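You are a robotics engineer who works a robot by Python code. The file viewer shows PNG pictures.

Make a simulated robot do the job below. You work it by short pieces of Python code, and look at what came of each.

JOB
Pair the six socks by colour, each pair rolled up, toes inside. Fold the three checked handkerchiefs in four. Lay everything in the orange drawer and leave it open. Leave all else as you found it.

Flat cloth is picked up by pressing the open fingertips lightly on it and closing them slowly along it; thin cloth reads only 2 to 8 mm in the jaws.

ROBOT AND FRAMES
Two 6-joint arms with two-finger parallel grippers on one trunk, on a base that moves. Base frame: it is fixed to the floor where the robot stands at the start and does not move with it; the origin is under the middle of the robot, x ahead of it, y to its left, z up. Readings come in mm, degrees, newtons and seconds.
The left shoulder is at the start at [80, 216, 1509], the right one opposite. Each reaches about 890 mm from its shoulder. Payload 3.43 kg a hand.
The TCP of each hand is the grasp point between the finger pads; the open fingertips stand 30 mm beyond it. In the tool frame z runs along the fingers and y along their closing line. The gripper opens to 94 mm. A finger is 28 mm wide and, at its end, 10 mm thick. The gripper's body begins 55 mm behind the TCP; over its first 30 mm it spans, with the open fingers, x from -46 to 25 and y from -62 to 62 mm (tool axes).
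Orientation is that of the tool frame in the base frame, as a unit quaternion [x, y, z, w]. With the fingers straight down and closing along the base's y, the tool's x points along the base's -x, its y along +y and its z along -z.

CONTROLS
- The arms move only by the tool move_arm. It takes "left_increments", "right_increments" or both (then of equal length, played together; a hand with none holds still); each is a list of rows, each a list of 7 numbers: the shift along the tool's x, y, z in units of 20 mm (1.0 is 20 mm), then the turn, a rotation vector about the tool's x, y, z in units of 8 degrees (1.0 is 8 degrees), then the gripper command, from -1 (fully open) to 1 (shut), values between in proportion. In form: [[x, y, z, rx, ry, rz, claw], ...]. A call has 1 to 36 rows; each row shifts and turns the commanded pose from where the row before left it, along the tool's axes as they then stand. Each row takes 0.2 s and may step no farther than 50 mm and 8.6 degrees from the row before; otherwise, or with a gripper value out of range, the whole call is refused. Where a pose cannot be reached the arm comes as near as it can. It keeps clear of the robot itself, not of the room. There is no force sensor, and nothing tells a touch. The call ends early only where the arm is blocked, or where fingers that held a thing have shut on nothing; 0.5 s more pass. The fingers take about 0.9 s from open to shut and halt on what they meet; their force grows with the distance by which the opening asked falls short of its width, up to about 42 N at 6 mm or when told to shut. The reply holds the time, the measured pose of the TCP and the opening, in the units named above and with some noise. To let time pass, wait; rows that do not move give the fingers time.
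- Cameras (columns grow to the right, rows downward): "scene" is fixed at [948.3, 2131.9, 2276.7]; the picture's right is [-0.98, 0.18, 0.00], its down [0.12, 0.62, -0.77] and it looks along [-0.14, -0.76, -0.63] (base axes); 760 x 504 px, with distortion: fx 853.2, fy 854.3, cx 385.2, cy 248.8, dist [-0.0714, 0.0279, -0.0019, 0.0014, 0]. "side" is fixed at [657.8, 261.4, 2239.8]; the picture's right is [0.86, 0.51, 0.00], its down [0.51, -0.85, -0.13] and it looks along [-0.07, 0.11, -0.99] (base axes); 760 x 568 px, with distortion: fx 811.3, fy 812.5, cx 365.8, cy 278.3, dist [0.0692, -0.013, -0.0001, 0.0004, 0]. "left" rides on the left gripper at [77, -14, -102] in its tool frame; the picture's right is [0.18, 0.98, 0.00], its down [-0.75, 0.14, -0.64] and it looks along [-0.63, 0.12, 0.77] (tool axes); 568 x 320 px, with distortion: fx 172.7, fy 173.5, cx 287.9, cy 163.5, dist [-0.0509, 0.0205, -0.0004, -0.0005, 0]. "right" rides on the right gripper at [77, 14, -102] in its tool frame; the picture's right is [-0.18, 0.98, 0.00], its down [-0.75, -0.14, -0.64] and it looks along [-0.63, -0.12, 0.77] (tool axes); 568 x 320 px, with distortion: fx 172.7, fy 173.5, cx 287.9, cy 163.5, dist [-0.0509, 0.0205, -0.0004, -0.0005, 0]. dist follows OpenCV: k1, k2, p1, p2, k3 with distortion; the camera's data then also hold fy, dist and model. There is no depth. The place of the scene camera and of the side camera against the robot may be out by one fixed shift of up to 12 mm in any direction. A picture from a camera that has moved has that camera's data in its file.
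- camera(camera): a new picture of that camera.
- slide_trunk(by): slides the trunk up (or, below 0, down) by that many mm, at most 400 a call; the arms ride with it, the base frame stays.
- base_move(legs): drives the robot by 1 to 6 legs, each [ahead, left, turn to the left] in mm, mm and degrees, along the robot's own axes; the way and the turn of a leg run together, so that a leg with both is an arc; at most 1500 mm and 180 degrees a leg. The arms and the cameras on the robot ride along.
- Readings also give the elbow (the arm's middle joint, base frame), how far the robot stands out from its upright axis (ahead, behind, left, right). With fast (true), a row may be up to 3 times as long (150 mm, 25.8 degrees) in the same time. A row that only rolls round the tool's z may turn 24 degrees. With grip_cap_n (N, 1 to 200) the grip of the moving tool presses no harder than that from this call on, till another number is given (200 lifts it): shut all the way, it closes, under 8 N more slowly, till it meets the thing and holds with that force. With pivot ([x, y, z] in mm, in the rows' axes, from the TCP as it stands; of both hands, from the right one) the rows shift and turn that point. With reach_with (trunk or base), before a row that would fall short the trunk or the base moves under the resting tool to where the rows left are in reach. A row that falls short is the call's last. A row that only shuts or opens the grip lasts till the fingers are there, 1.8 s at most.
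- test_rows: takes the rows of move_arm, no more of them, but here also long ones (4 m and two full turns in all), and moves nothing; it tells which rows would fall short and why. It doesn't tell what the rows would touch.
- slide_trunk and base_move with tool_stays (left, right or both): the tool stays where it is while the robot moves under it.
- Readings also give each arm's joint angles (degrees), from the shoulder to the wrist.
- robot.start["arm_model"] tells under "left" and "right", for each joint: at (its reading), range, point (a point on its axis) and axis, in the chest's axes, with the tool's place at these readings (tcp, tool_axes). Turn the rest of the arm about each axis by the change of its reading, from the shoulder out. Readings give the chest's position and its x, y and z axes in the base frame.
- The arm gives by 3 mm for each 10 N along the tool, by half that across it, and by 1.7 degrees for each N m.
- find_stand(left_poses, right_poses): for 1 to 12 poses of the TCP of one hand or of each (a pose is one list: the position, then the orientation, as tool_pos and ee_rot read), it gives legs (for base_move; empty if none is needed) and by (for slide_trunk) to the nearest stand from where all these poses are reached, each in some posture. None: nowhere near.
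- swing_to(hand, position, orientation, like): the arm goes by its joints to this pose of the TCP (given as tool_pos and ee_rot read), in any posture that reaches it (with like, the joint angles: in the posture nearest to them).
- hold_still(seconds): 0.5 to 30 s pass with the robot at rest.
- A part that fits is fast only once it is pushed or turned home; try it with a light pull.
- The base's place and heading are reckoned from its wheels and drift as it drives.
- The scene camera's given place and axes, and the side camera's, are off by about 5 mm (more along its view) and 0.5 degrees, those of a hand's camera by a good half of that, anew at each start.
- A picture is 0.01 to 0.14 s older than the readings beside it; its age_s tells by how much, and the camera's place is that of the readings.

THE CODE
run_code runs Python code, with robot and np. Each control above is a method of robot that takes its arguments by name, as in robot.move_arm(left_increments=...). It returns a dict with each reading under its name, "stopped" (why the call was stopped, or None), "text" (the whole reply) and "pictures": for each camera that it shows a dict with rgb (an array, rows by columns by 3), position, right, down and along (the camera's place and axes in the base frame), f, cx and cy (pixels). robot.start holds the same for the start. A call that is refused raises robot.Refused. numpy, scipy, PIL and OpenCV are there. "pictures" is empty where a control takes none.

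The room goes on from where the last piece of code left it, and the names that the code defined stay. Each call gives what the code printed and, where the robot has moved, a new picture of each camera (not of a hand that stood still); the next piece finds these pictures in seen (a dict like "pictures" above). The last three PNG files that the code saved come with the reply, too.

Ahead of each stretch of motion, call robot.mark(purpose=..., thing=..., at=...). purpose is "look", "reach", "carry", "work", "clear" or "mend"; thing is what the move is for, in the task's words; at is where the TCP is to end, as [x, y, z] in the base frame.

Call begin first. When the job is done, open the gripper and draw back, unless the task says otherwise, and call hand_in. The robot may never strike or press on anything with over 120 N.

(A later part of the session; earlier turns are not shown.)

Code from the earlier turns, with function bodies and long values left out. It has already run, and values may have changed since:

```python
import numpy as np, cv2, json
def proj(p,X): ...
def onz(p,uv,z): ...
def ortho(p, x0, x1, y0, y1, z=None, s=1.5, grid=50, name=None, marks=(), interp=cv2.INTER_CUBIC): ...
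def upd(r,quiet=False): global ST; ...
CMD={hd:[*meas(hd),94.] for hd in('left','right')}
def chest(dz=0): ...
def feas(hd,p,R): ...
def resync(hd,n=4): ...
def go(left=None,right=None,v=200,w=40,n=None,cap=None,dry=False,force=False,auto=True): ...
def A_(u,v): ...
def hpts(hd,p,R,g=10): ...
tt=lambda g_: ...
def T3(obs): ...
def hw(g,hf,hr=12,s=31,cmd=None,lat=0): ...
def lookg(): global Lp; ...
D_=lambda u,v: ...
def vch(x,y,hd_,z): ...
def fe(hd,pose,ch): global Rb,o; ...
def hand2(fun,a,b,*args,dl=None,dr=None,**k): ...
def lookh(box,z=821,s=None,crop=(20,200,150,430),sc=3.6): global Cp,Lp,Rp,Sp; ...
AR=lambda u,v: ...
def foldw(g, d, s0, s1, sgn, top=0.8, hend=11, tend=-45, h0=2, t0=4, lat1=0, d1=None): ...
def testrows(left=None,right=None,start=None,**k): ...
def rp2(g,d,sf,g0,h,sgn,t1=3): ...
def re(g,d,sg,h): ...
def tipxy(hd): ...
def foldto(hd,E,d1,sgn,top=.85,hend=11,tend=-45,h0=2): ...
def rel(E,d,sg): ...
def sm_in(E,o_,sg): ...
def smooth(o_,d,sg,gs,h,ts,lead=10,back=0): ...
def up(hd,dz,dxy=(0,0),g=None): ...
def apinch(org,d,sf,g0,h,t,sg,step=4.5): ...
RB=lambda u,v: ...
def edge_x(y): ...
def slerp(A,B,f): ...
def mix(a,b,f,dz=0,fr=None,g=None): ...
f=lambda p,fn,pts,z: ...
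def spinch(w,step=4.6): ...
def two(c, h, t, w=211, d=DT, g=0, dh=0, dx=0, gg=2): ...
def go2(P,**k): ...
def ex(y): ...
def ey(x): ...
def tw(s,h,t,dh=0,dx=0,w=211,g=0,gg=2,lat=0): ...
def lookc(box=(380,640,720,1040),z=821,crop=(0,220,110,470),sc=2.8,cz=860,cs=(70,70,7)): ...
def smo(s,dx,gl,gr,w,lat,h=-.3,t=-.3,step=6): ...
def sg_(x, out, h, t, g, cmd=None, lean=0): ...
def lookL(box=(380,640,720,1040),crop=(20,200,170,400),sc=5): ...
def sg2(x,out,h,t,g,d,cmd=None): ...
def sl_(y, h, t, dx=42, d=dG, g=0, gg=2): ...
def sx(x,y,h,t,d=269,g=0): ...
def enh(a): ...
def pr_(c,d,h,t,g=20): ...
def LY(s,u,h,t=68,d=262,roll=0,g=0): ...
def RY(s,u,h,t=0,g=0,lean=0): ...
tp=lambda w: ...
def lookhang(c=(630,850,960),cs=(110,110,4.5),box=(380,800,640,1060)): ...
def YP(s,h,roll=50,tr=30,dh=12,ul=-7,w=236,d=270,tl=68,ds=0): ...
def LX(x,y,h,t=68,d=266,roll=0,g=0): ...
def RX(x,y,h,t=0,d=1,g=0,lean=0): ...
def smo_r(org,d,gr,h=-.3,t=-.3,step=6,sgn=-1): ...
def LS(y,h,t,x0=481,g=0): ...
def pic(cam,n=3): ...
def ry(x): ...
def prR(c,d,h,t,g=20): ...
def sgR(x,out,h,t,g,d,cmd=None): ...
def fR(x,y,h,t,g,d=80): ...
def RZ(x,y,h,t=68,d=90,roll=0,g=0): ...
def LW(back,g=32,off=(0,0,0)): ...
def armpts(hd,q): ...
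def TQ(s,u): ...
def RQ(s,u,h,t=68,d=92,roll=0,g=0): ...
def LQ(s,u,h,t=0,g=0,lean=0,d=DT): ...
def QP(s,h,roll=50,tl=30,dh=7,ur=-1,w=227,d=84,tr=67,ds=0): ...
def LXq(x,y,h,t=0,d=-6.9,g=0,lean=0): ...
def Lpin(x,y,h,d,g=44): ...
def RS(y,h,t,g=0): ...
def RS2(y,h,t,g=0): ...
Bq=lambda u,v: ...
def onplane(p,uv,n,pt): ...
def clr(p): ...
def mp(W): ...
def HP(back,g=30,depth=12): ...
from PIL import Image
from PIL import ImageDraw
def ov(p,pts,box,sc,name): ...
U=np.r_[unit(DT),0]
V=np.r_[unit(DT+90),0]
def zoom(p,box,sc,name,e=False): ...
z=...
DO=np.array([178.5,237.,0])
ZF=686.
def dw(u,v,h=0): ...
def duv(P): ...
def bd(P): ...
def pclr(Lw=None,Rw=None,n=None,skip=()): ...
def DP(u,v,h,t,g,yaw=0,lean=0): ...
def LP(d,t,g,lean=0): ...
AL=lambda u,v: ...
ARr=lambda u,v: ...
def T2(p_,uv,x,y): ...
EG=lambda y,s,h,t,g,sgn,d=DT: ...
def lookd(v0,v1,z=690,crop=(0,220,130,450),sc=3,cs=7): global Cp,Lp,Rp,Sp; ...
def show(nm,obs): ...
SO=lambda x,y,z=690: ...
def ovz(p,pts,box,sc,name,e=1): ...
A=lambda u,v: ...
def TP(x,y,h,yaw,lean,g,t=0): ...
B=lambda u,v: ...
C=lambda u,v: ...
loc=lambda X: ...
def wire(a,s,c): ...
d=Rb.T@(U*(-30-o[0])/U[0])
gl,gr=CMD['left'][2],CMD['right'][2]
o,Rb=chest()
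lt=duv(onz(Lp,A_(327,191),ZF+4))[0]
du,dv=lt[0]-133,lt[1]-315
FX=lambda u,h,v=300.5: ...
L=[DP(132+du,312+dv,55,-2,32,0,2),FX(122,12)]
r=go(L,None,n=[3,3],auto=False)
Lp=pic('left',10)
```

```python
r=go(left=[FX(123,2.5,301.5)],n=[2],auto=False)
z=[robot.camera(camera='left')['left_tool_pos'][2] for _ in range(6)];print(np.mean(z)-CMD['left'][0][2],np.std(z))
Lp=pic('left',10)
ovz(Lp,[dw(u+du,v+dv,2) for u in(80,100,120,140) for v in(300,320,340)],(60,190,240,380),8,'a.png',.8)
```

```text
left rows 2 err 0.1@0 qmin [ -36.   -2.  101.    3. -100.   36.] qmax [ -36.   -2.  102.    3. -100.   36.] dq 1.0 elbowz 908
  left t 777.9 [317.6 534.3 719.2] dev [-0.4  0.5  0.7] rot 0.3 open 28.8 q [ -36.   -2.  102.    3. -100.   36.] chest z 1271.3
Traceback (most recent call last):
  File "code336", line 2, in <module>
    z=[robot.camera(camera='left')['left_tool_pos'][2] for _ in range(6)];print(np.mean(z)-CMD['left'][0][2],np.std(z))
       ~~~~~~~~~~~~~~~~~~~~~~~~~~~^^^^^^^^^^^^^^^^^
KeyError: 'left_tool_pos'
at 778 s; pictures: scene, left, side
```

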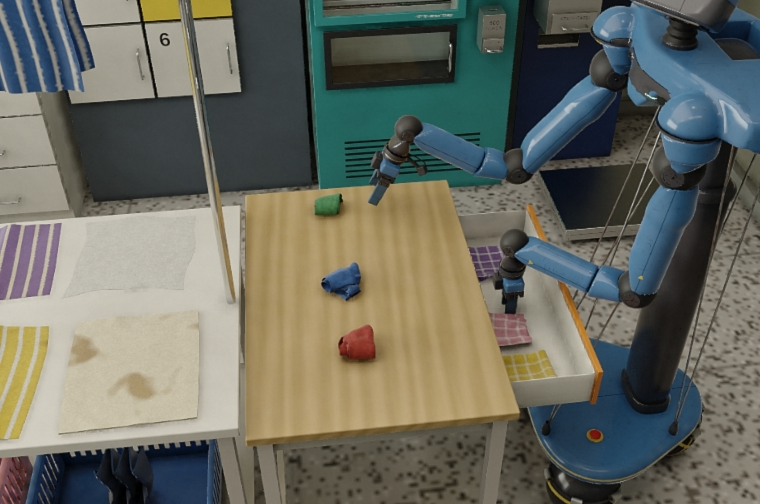

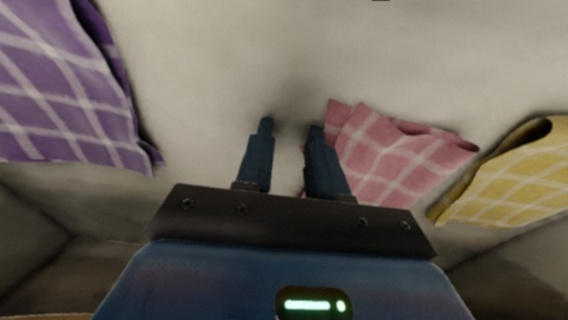

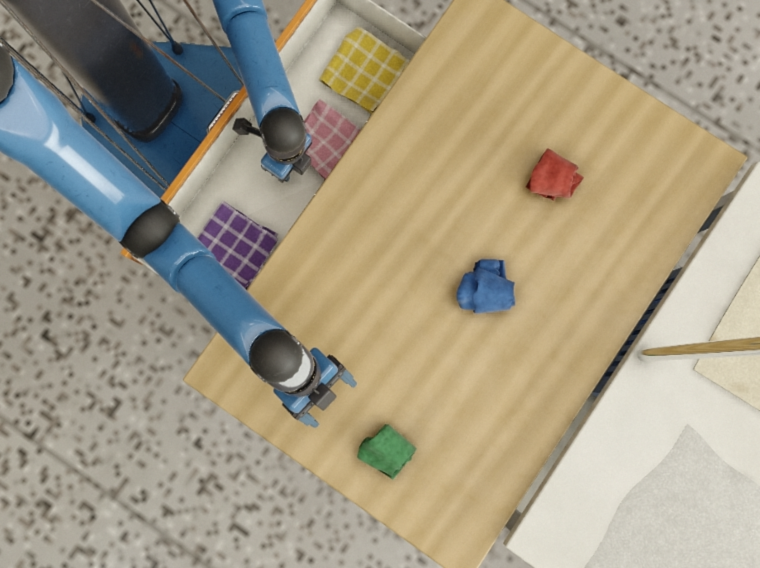

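```python
r=go(left=[FX(122.5,1.2,301.5),FX(107,1.2,301.5)],n=[1,3],auto=False)
Lp=pic('left',10);Sp=pic('side',6)
ovz(Lp,[dw(u+du,v+dv,2) for u in(80,100,120,140) for v in(300,320,340)],(60,210,240,420),6.5,'a.png',.8)
ortho(Sp,150,420,480,720,z=689,s=4,grid=20,name='b.png')
```

```text
left rows 4 err 0.1@2 qmin [-37.  -4. 101.   3. -99.  36.] qmax [-36.  -2. 103.   3. -99.  37.] dq 1.0 elbowz 907
  left t 779.1 [302.6 535.5 718.8] dev [0.6 0.8 1.6] rot 0.4 open 28.8 q [ -38.   -4.  104.    3. -100.   37.] chest z 1271.3
at 779 s; pictures: scene, left, side, a.png, b.png
```

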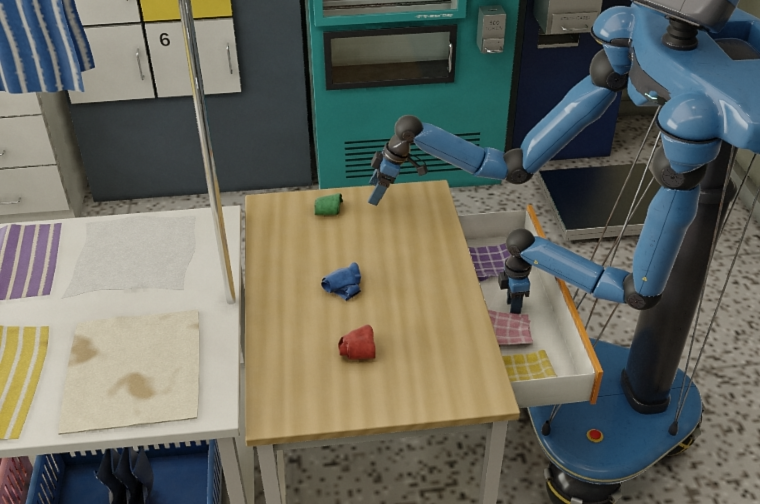

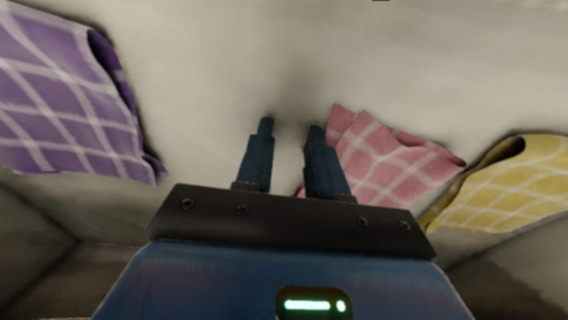

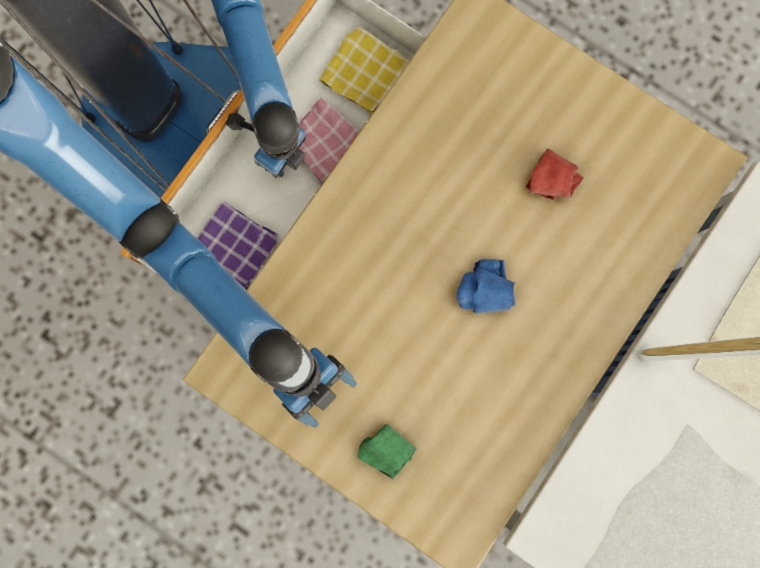

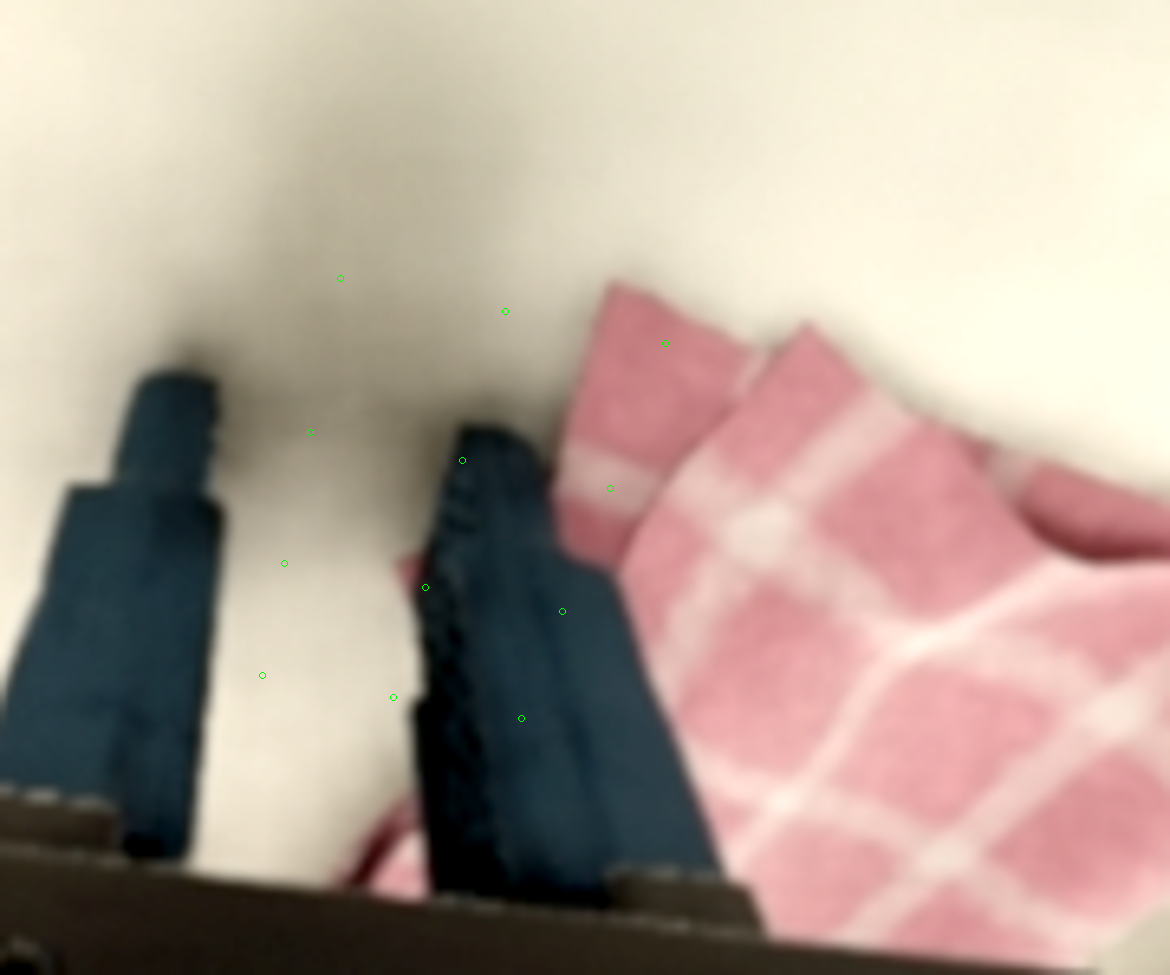

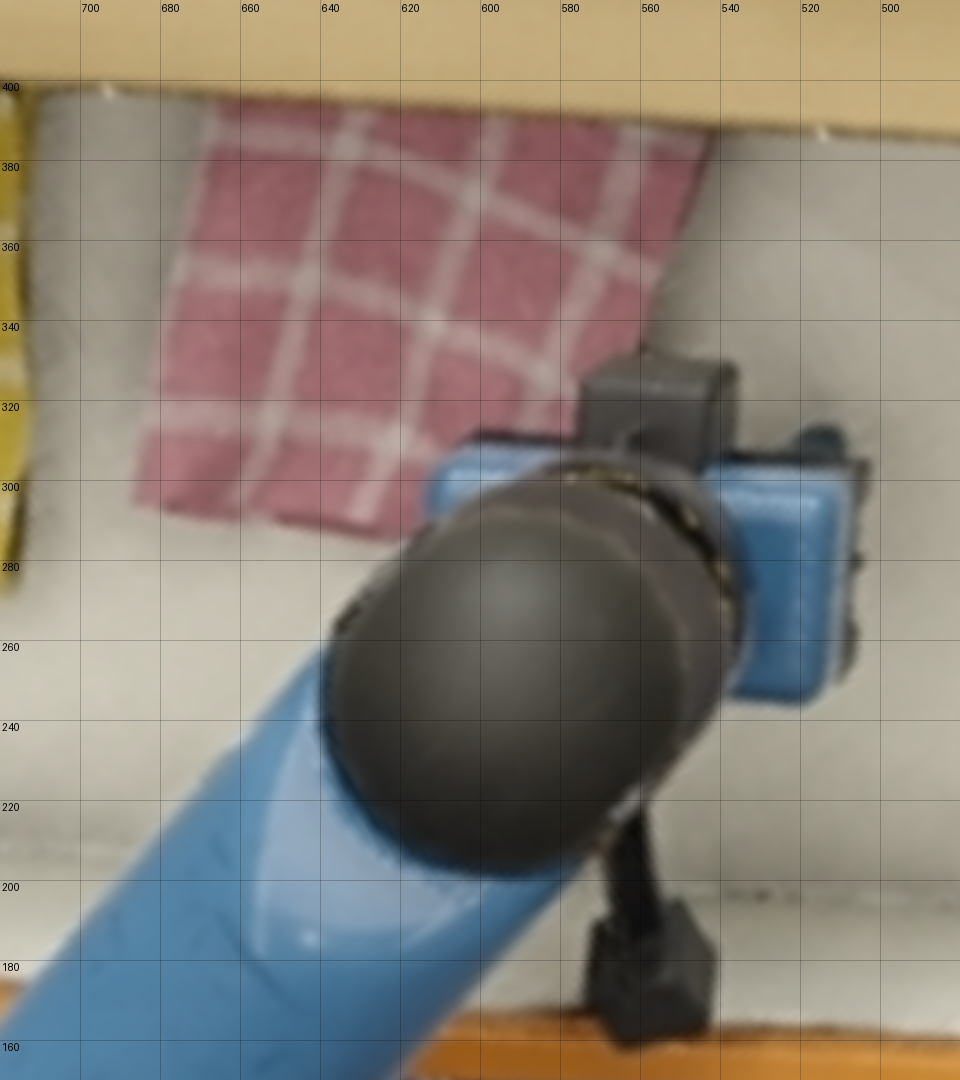

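```python
r=go(left=[DP(118+du,306+dv,32,-1,40,0,0)],n=[3],auto=False)
Lp=pic('left',14);Sp=pic('side',8)
ovz(Lp,[dw(u+du,v+dv,3) for u in(80,100,120,140,160,180,200) for v in(300,320,340)],(50,200,240,440),6,'a.png',.8)
def orthoD(p,u0,u1,v0,v1,h,s,name,grid=20):
    uu=np.arange(u1,u0,-1/s);vv=np.arange(v1,v0,-1/s);UU,VV=np.meshgrid(uu,vv,indexing='ij')
    P=DO+UU[...,None]*U+VV[...,None]*V+[0,0,ZF+h];uv=proj(p,P.reshape(-1,3)).reshape(*UU.shape,2).astype(np.float32)
    import cv2
    im=Image.fromarray(cv2.remap(p['rgb'].astype(np.float32),uv[...,0],uv[...,1],cv2.INTER_CUBIC).clip(0,255).astype(np.uint8));dr=ImageDraw.Draw(im,'RGBA')
    for u in range(int(np.ceil(u0/grid))*grid,int(u1),grid):dr.line([0,(u1-u)*s,im.width,(u1-u)*s],fill=(0,0,0,70));dr.text((2,(u1-u)*s+1),str(u),fill=(0,0,255))
    for v in range(int(np.ceil(v0/grid))*grid,int(v1),grid):dr.line([(v1-v)*s,0,(v1-v)*s,im.height],fill=(0,0,0,70));dr.text(((v1-v)*s+2,2),str(v),fill=(0,0,255))
    im.save(name)
orthoD(Lp,50,240,280,480,4,5,'b.png');orthoD(Sp,50,240,280,480,8,5,'c.png')
```

```text
left rows 3 err 0.1@2 qmin [ -38.   -4.  104.    1. -104.   37.] qmax [ -37.   -3.  108.    2. -101.   37.] dq 2.0 elbowz 908
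  left t 780.1 [311.8 539.  747.5] dev [-0.4  1.1 -0.5] rot 0.3 open 39.8 q [ -37.   -3.  108.    1. -104.   37.] chest z 1271.3
at 780 s; pictures: scene, left, side, a.png, b.png, c.png
```

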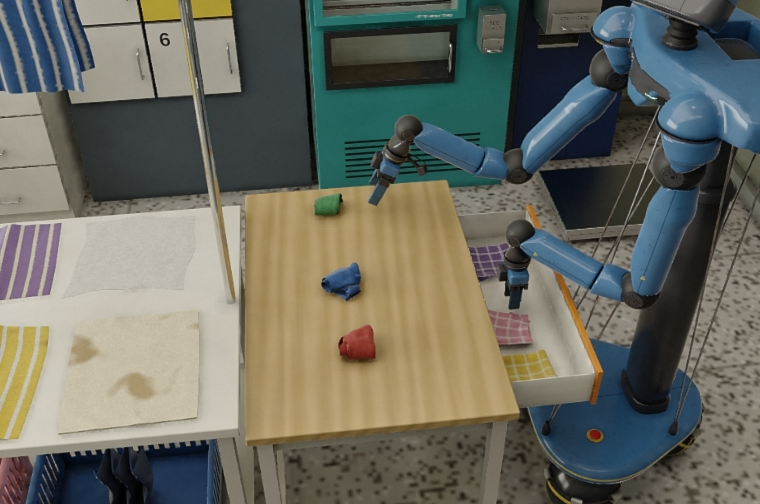

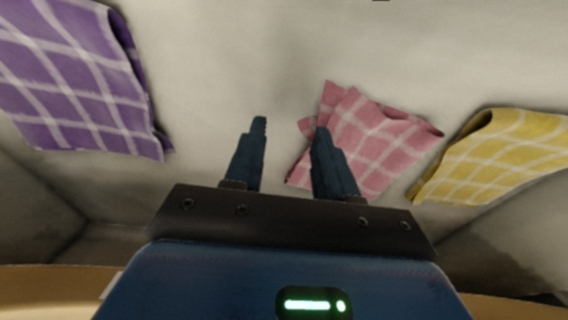

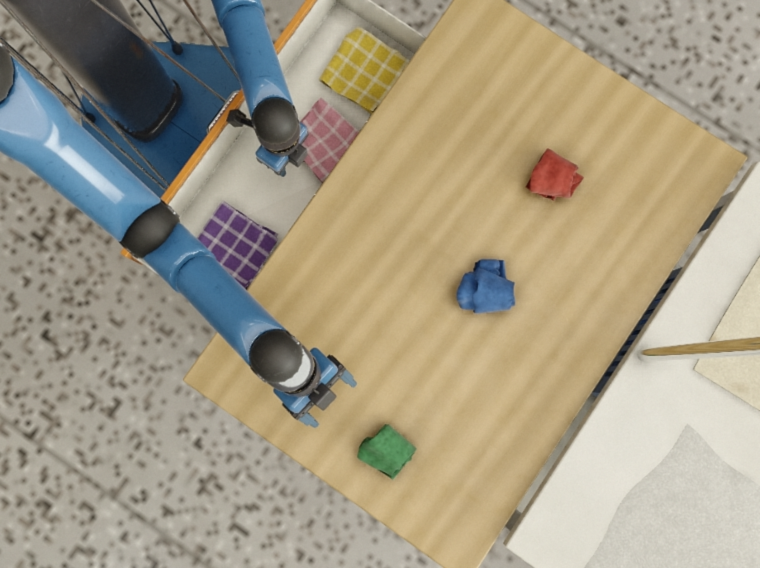

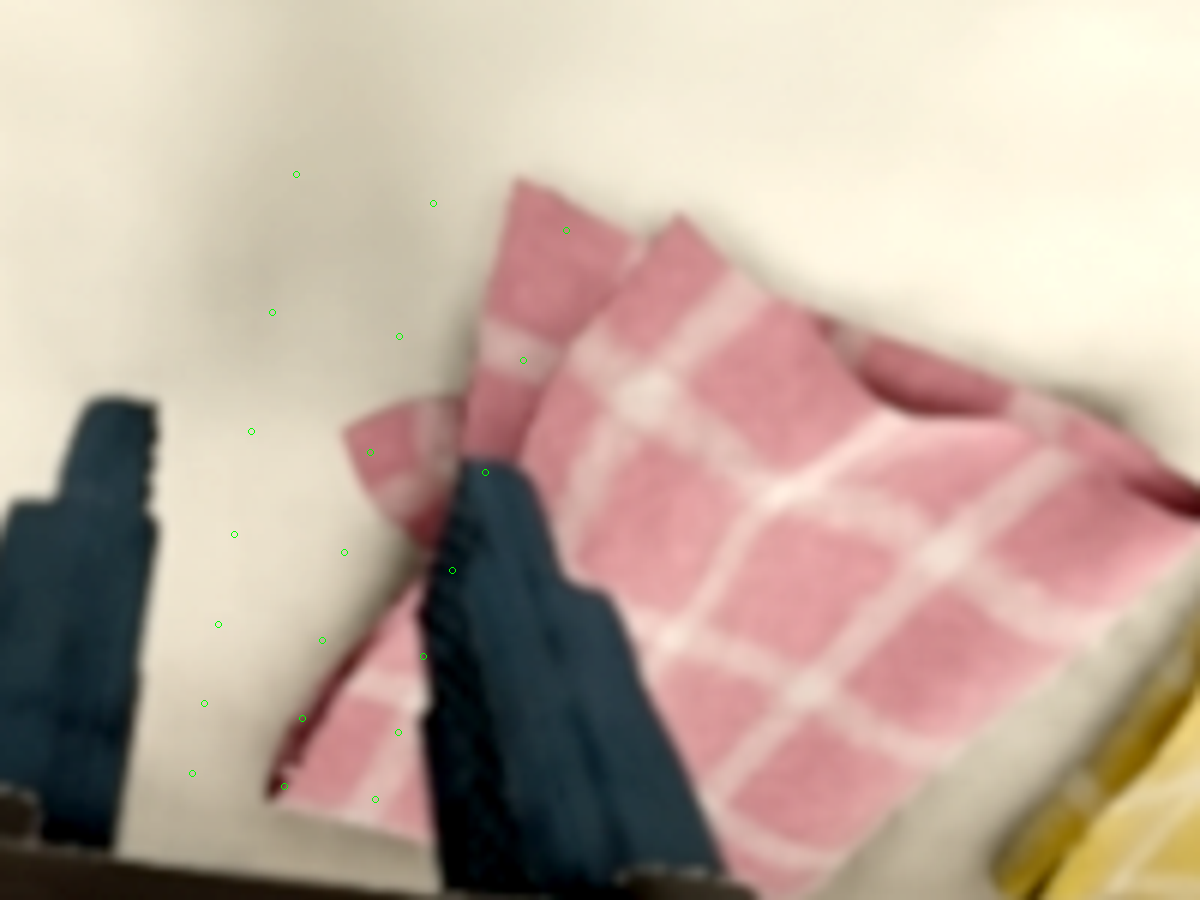

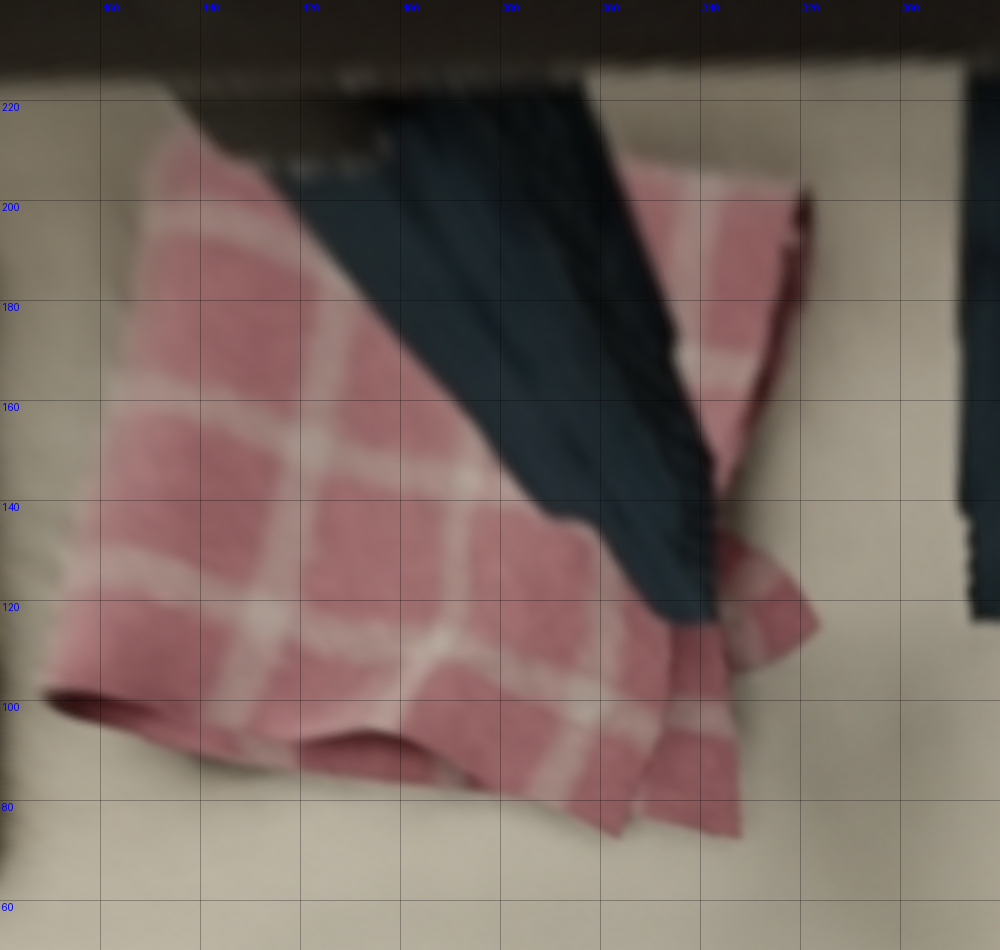

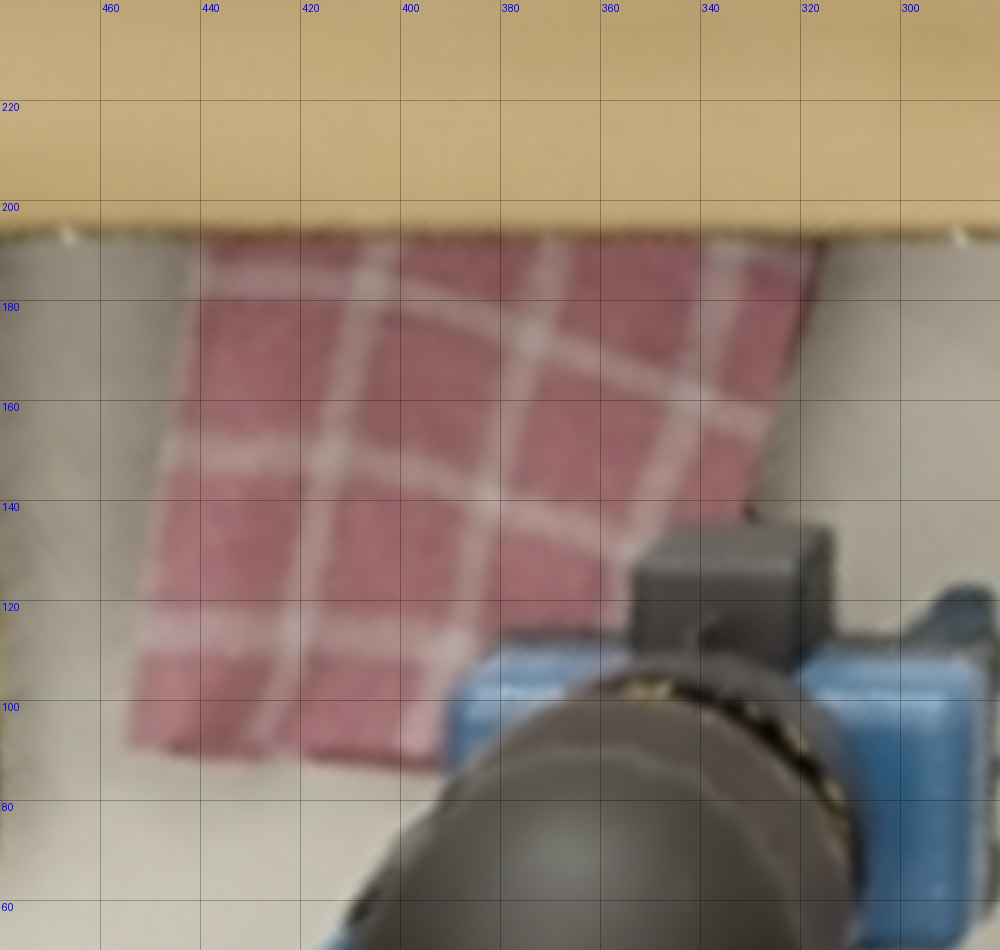

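```python
ya=-11.5;cdir=np.array([np.sin(np.radians(11.5)),np.cos(np.radians(11.5))]);c0=np.array([96.,402.])
SPd=lambda s,h,g:DP(*(c0+cdir*s),h,0,g,ya,0)
L=[DP(104,365,40,0,62,-7),SPd(0,24,66),SPd(0,2.5,66)]
pclr(L,None,[3,2,3]);testrows(L+[SPd(-12,2.5,89)],None,n=[3,2,3,4])
robot.mark(purpose='mend',thing='ridge in the pink handkerchief',at=L[-1][0].round().tolist())
r=go(L,None,n=[3,2,3],auto=False)
Lp=pic('left',10);zoom(Lp,(50,200,200,420),5.5,'a.png',.8);orthoD(Lp,50,240,280,480,4,5,'b.png')
```

```text
left {'front': (16, 7), 'rwall': (257, 0), 'lwall': (165, 6), 'top': (57, 0), 'apron': (74, 0), 'floor': (2, 7), 'handle': (82, 7)}
12 every row is in reach
left rows 8 err 0.2@0 qmin [ -36.  -13.  109.    0. -106.   12.] qmax [-25.  -4. 116.   1. -99.  34.] dq 6.0 elbowz 907
  left t 782.0 [297.2 634.3 719.5] dev [-0.3  1.5  1. ] rot 0.4 open 65.8 q [-24. -14. 113.   0. -99.  12.] chest z 1271.3
at 782 s; pictures: scene, left, side, a.png, b.png
```

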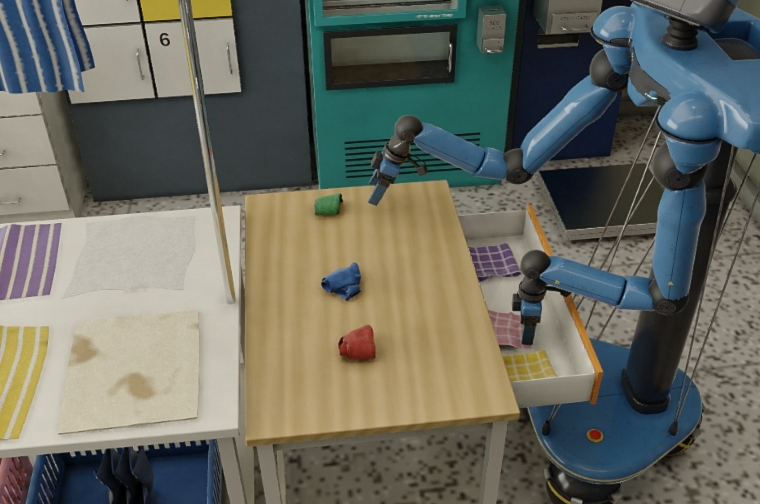

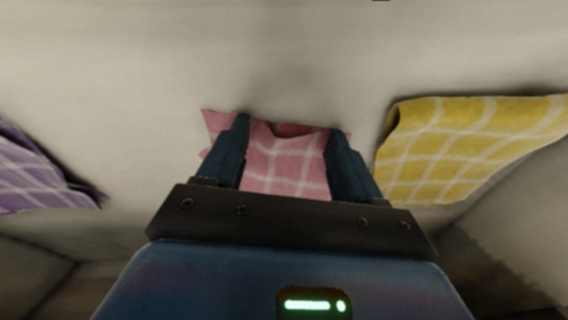

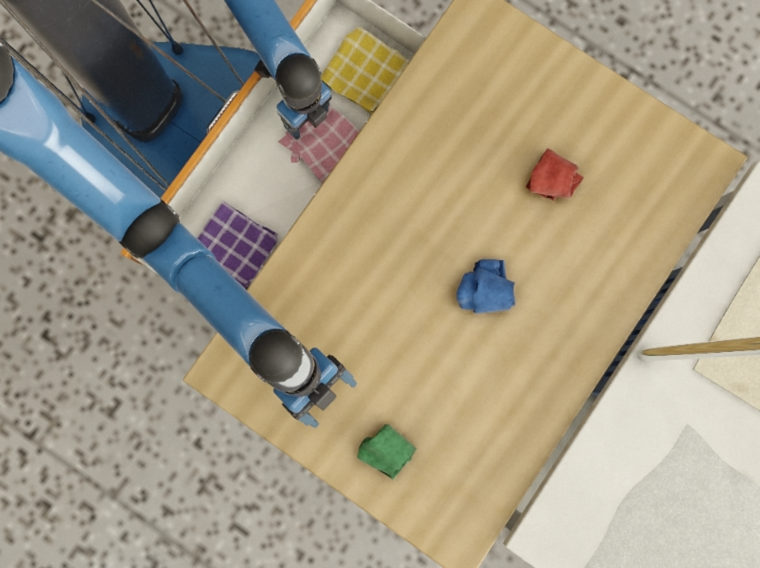

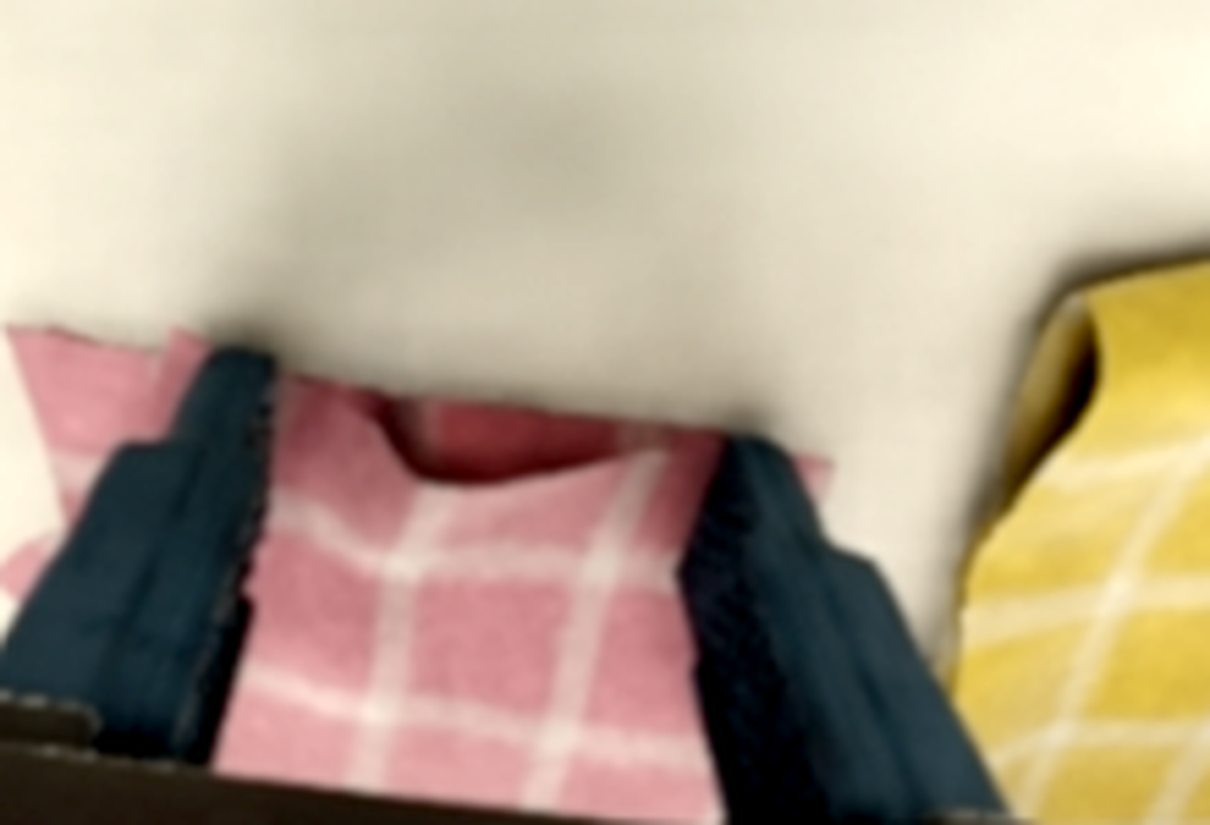

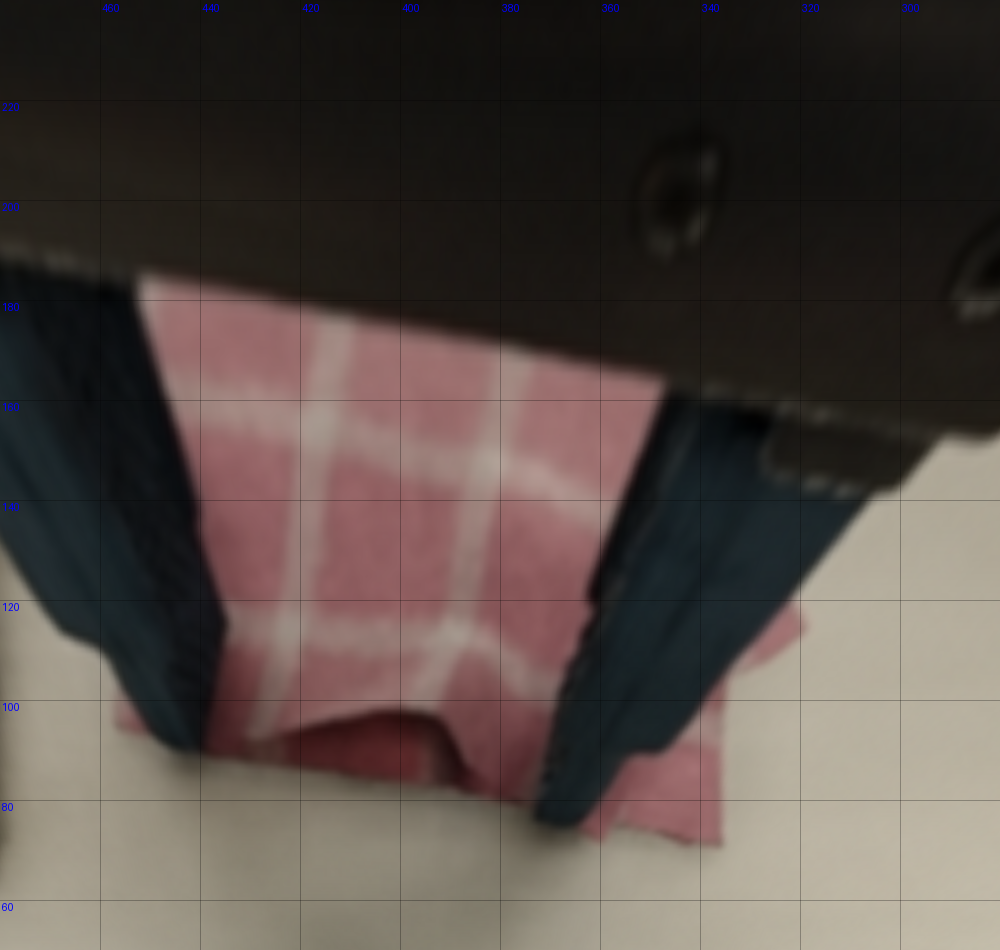

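```python
r=go(left=[SPd(-1,2,70),SPd(-12.5,2,89)],n=[1,4],auto=False)
Lp=pic('left',10);zoom(Lp,(50,200,180,420),5,'a.png',.8);orthoD(Lp,50,240,280,480,4,5,'b.png');Sp=pic('side',6);orthoD(Sp,50,240,280,480,6,5,'c.png')
```

```text
left rows 5 err 0.0@2 qmin [-27. -13. 112.   0. -99.  13.] qmax [-25. -13. 112.   0. -99.  15.] dq 1.0 elbowz 910
  left t 783.6 [294.2 622.1 718.9] dev [-0.1  1.4  0.9] rot 0.3 open 88.8 q [-27. -13. 112.   0. -99.  15.] chest z 1271.3
at 784 s; pictures: scene, left, side, a.png, b.png, c.png
```

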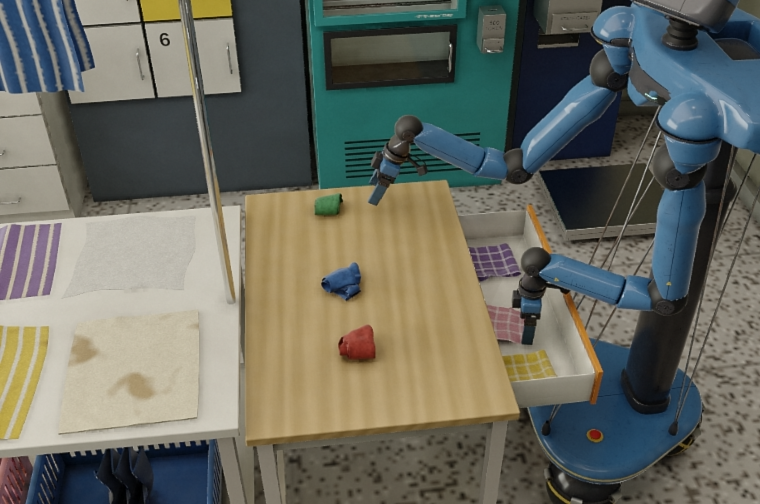

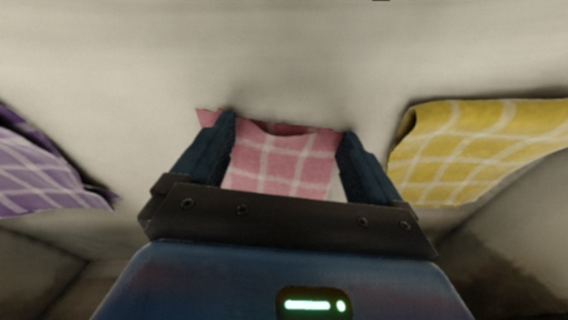

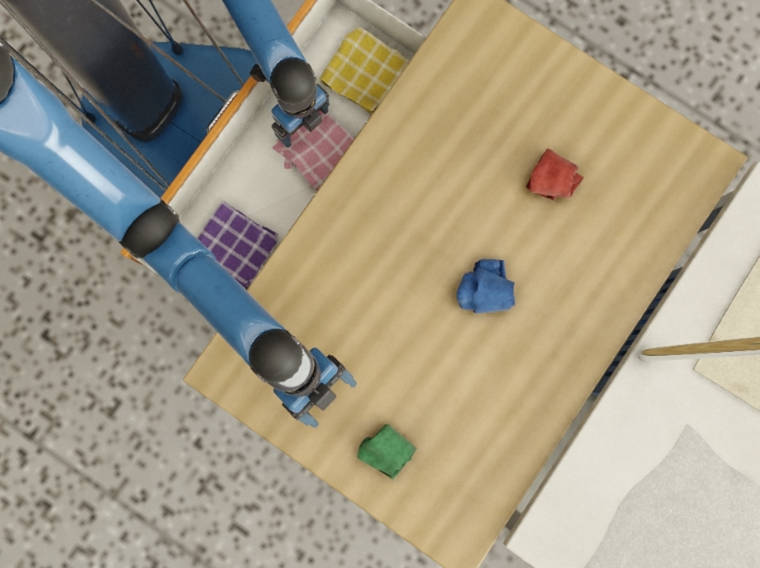

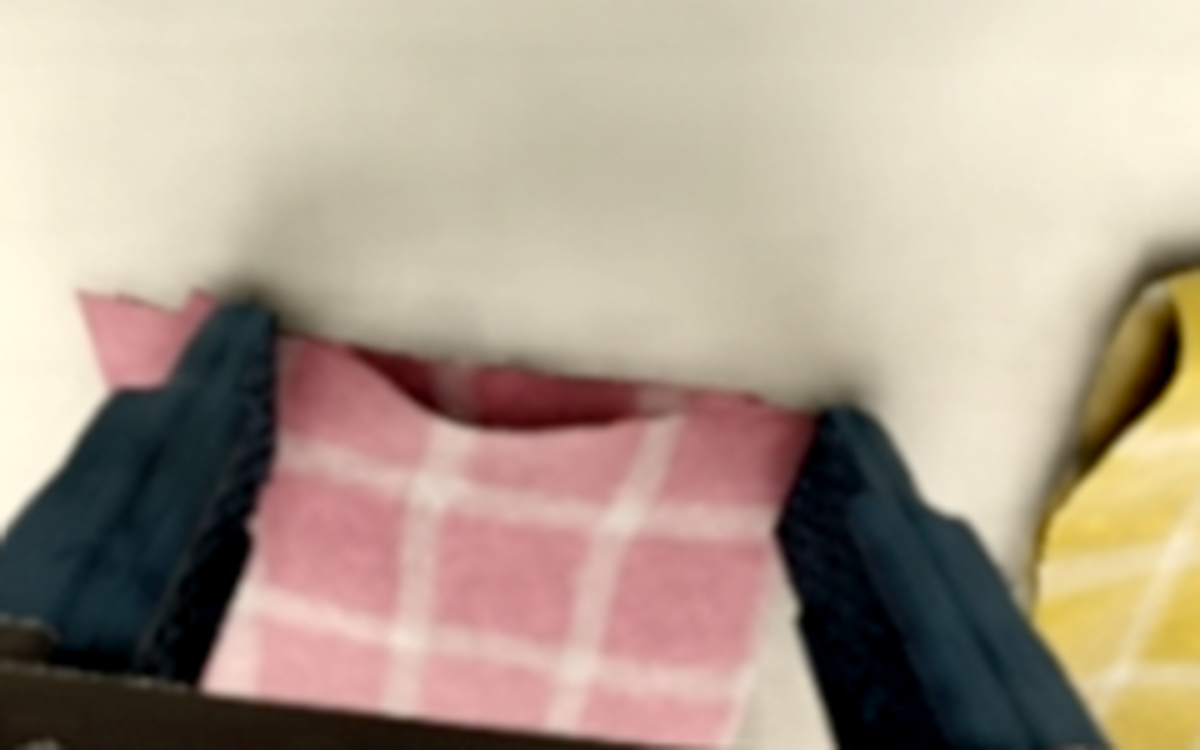

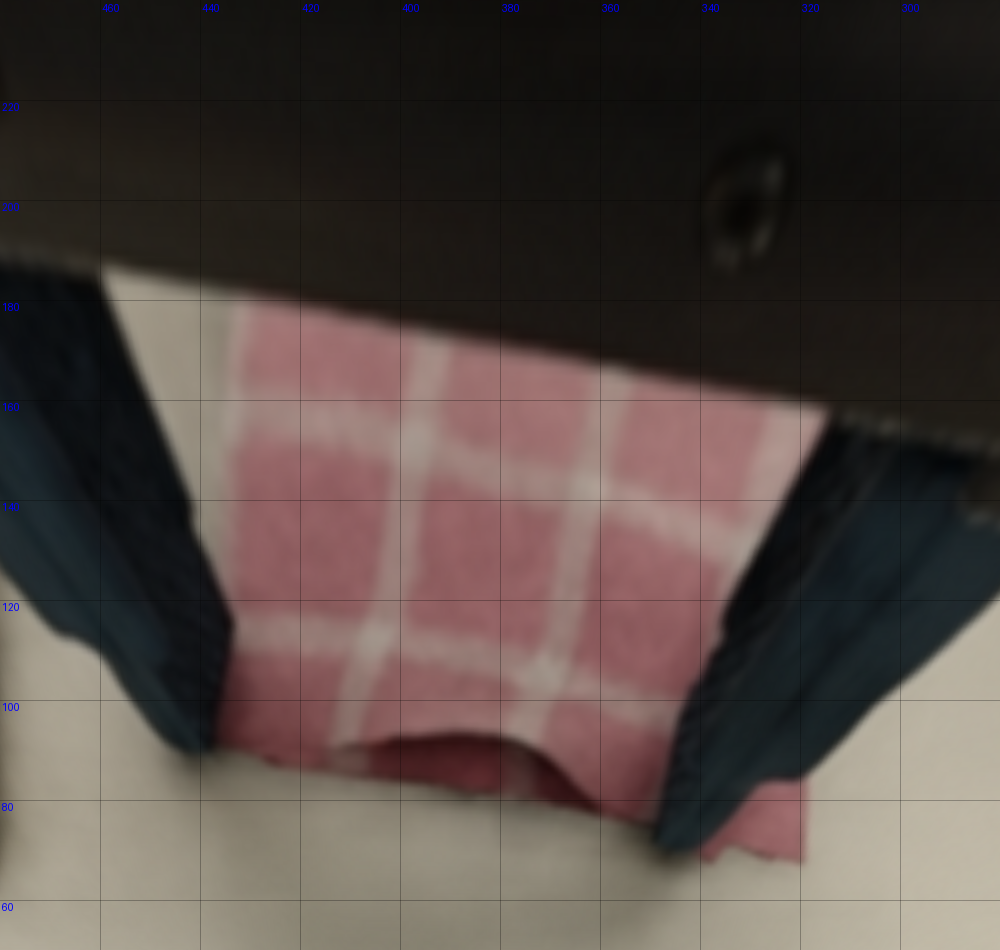

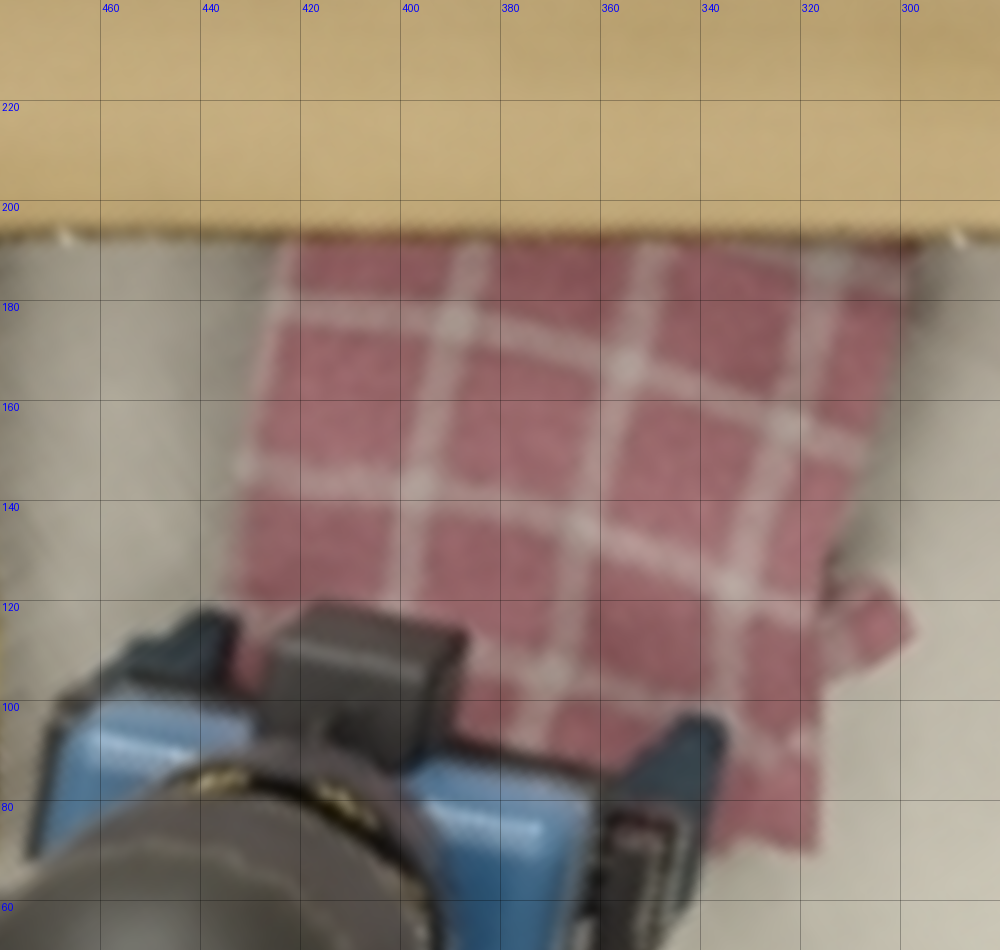

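```python
c1=c0+cdir*-12.5+[9,27]
L=[DP(*c1,2,0,89,-4,0),DP(*c1,12,0,89,-4,0),DP(c1[0]+12,c1[1]-18,38,0,76,-16,0)]
pclr(L,None,[5,1,2])
r=go(L,None,n=[5,1,2],auto=False)
Lp=pic('left',12);zoom(Lp,(30,200,180,420),5,'a.png',.8);orthoD(Lp,50,240,280,500,4,5,'b.png');Sp=pic('side',6);orthoD(Sp,50,240,280,500,6,5,'c.png')
```

```text
left {'front': (15, 0), 'rwall': (324, 0), 'lwall': (153, 4), 'top': (43, 7), 'apron': (61, 7), 'floor': (2, 0), 'handle': (80, 0)}
left rows 8 err 0.2@5 qmin [ -26.  -13.  112.    0. -106.    7.] qmax [-21. -10. 116.   0. -99.  17.] dq 5.0 elbowz 908
  left t 785.7 [315.6 629.3 753.9] dev [-0.2  0.8 -0.1] rot 0.3 open 76.0 q [ -24.  -10.  116.    0. -106.    7.] chest z 1271.3
at 786 s; pictures: scene, left, side, a.png, b.png, c.png
```

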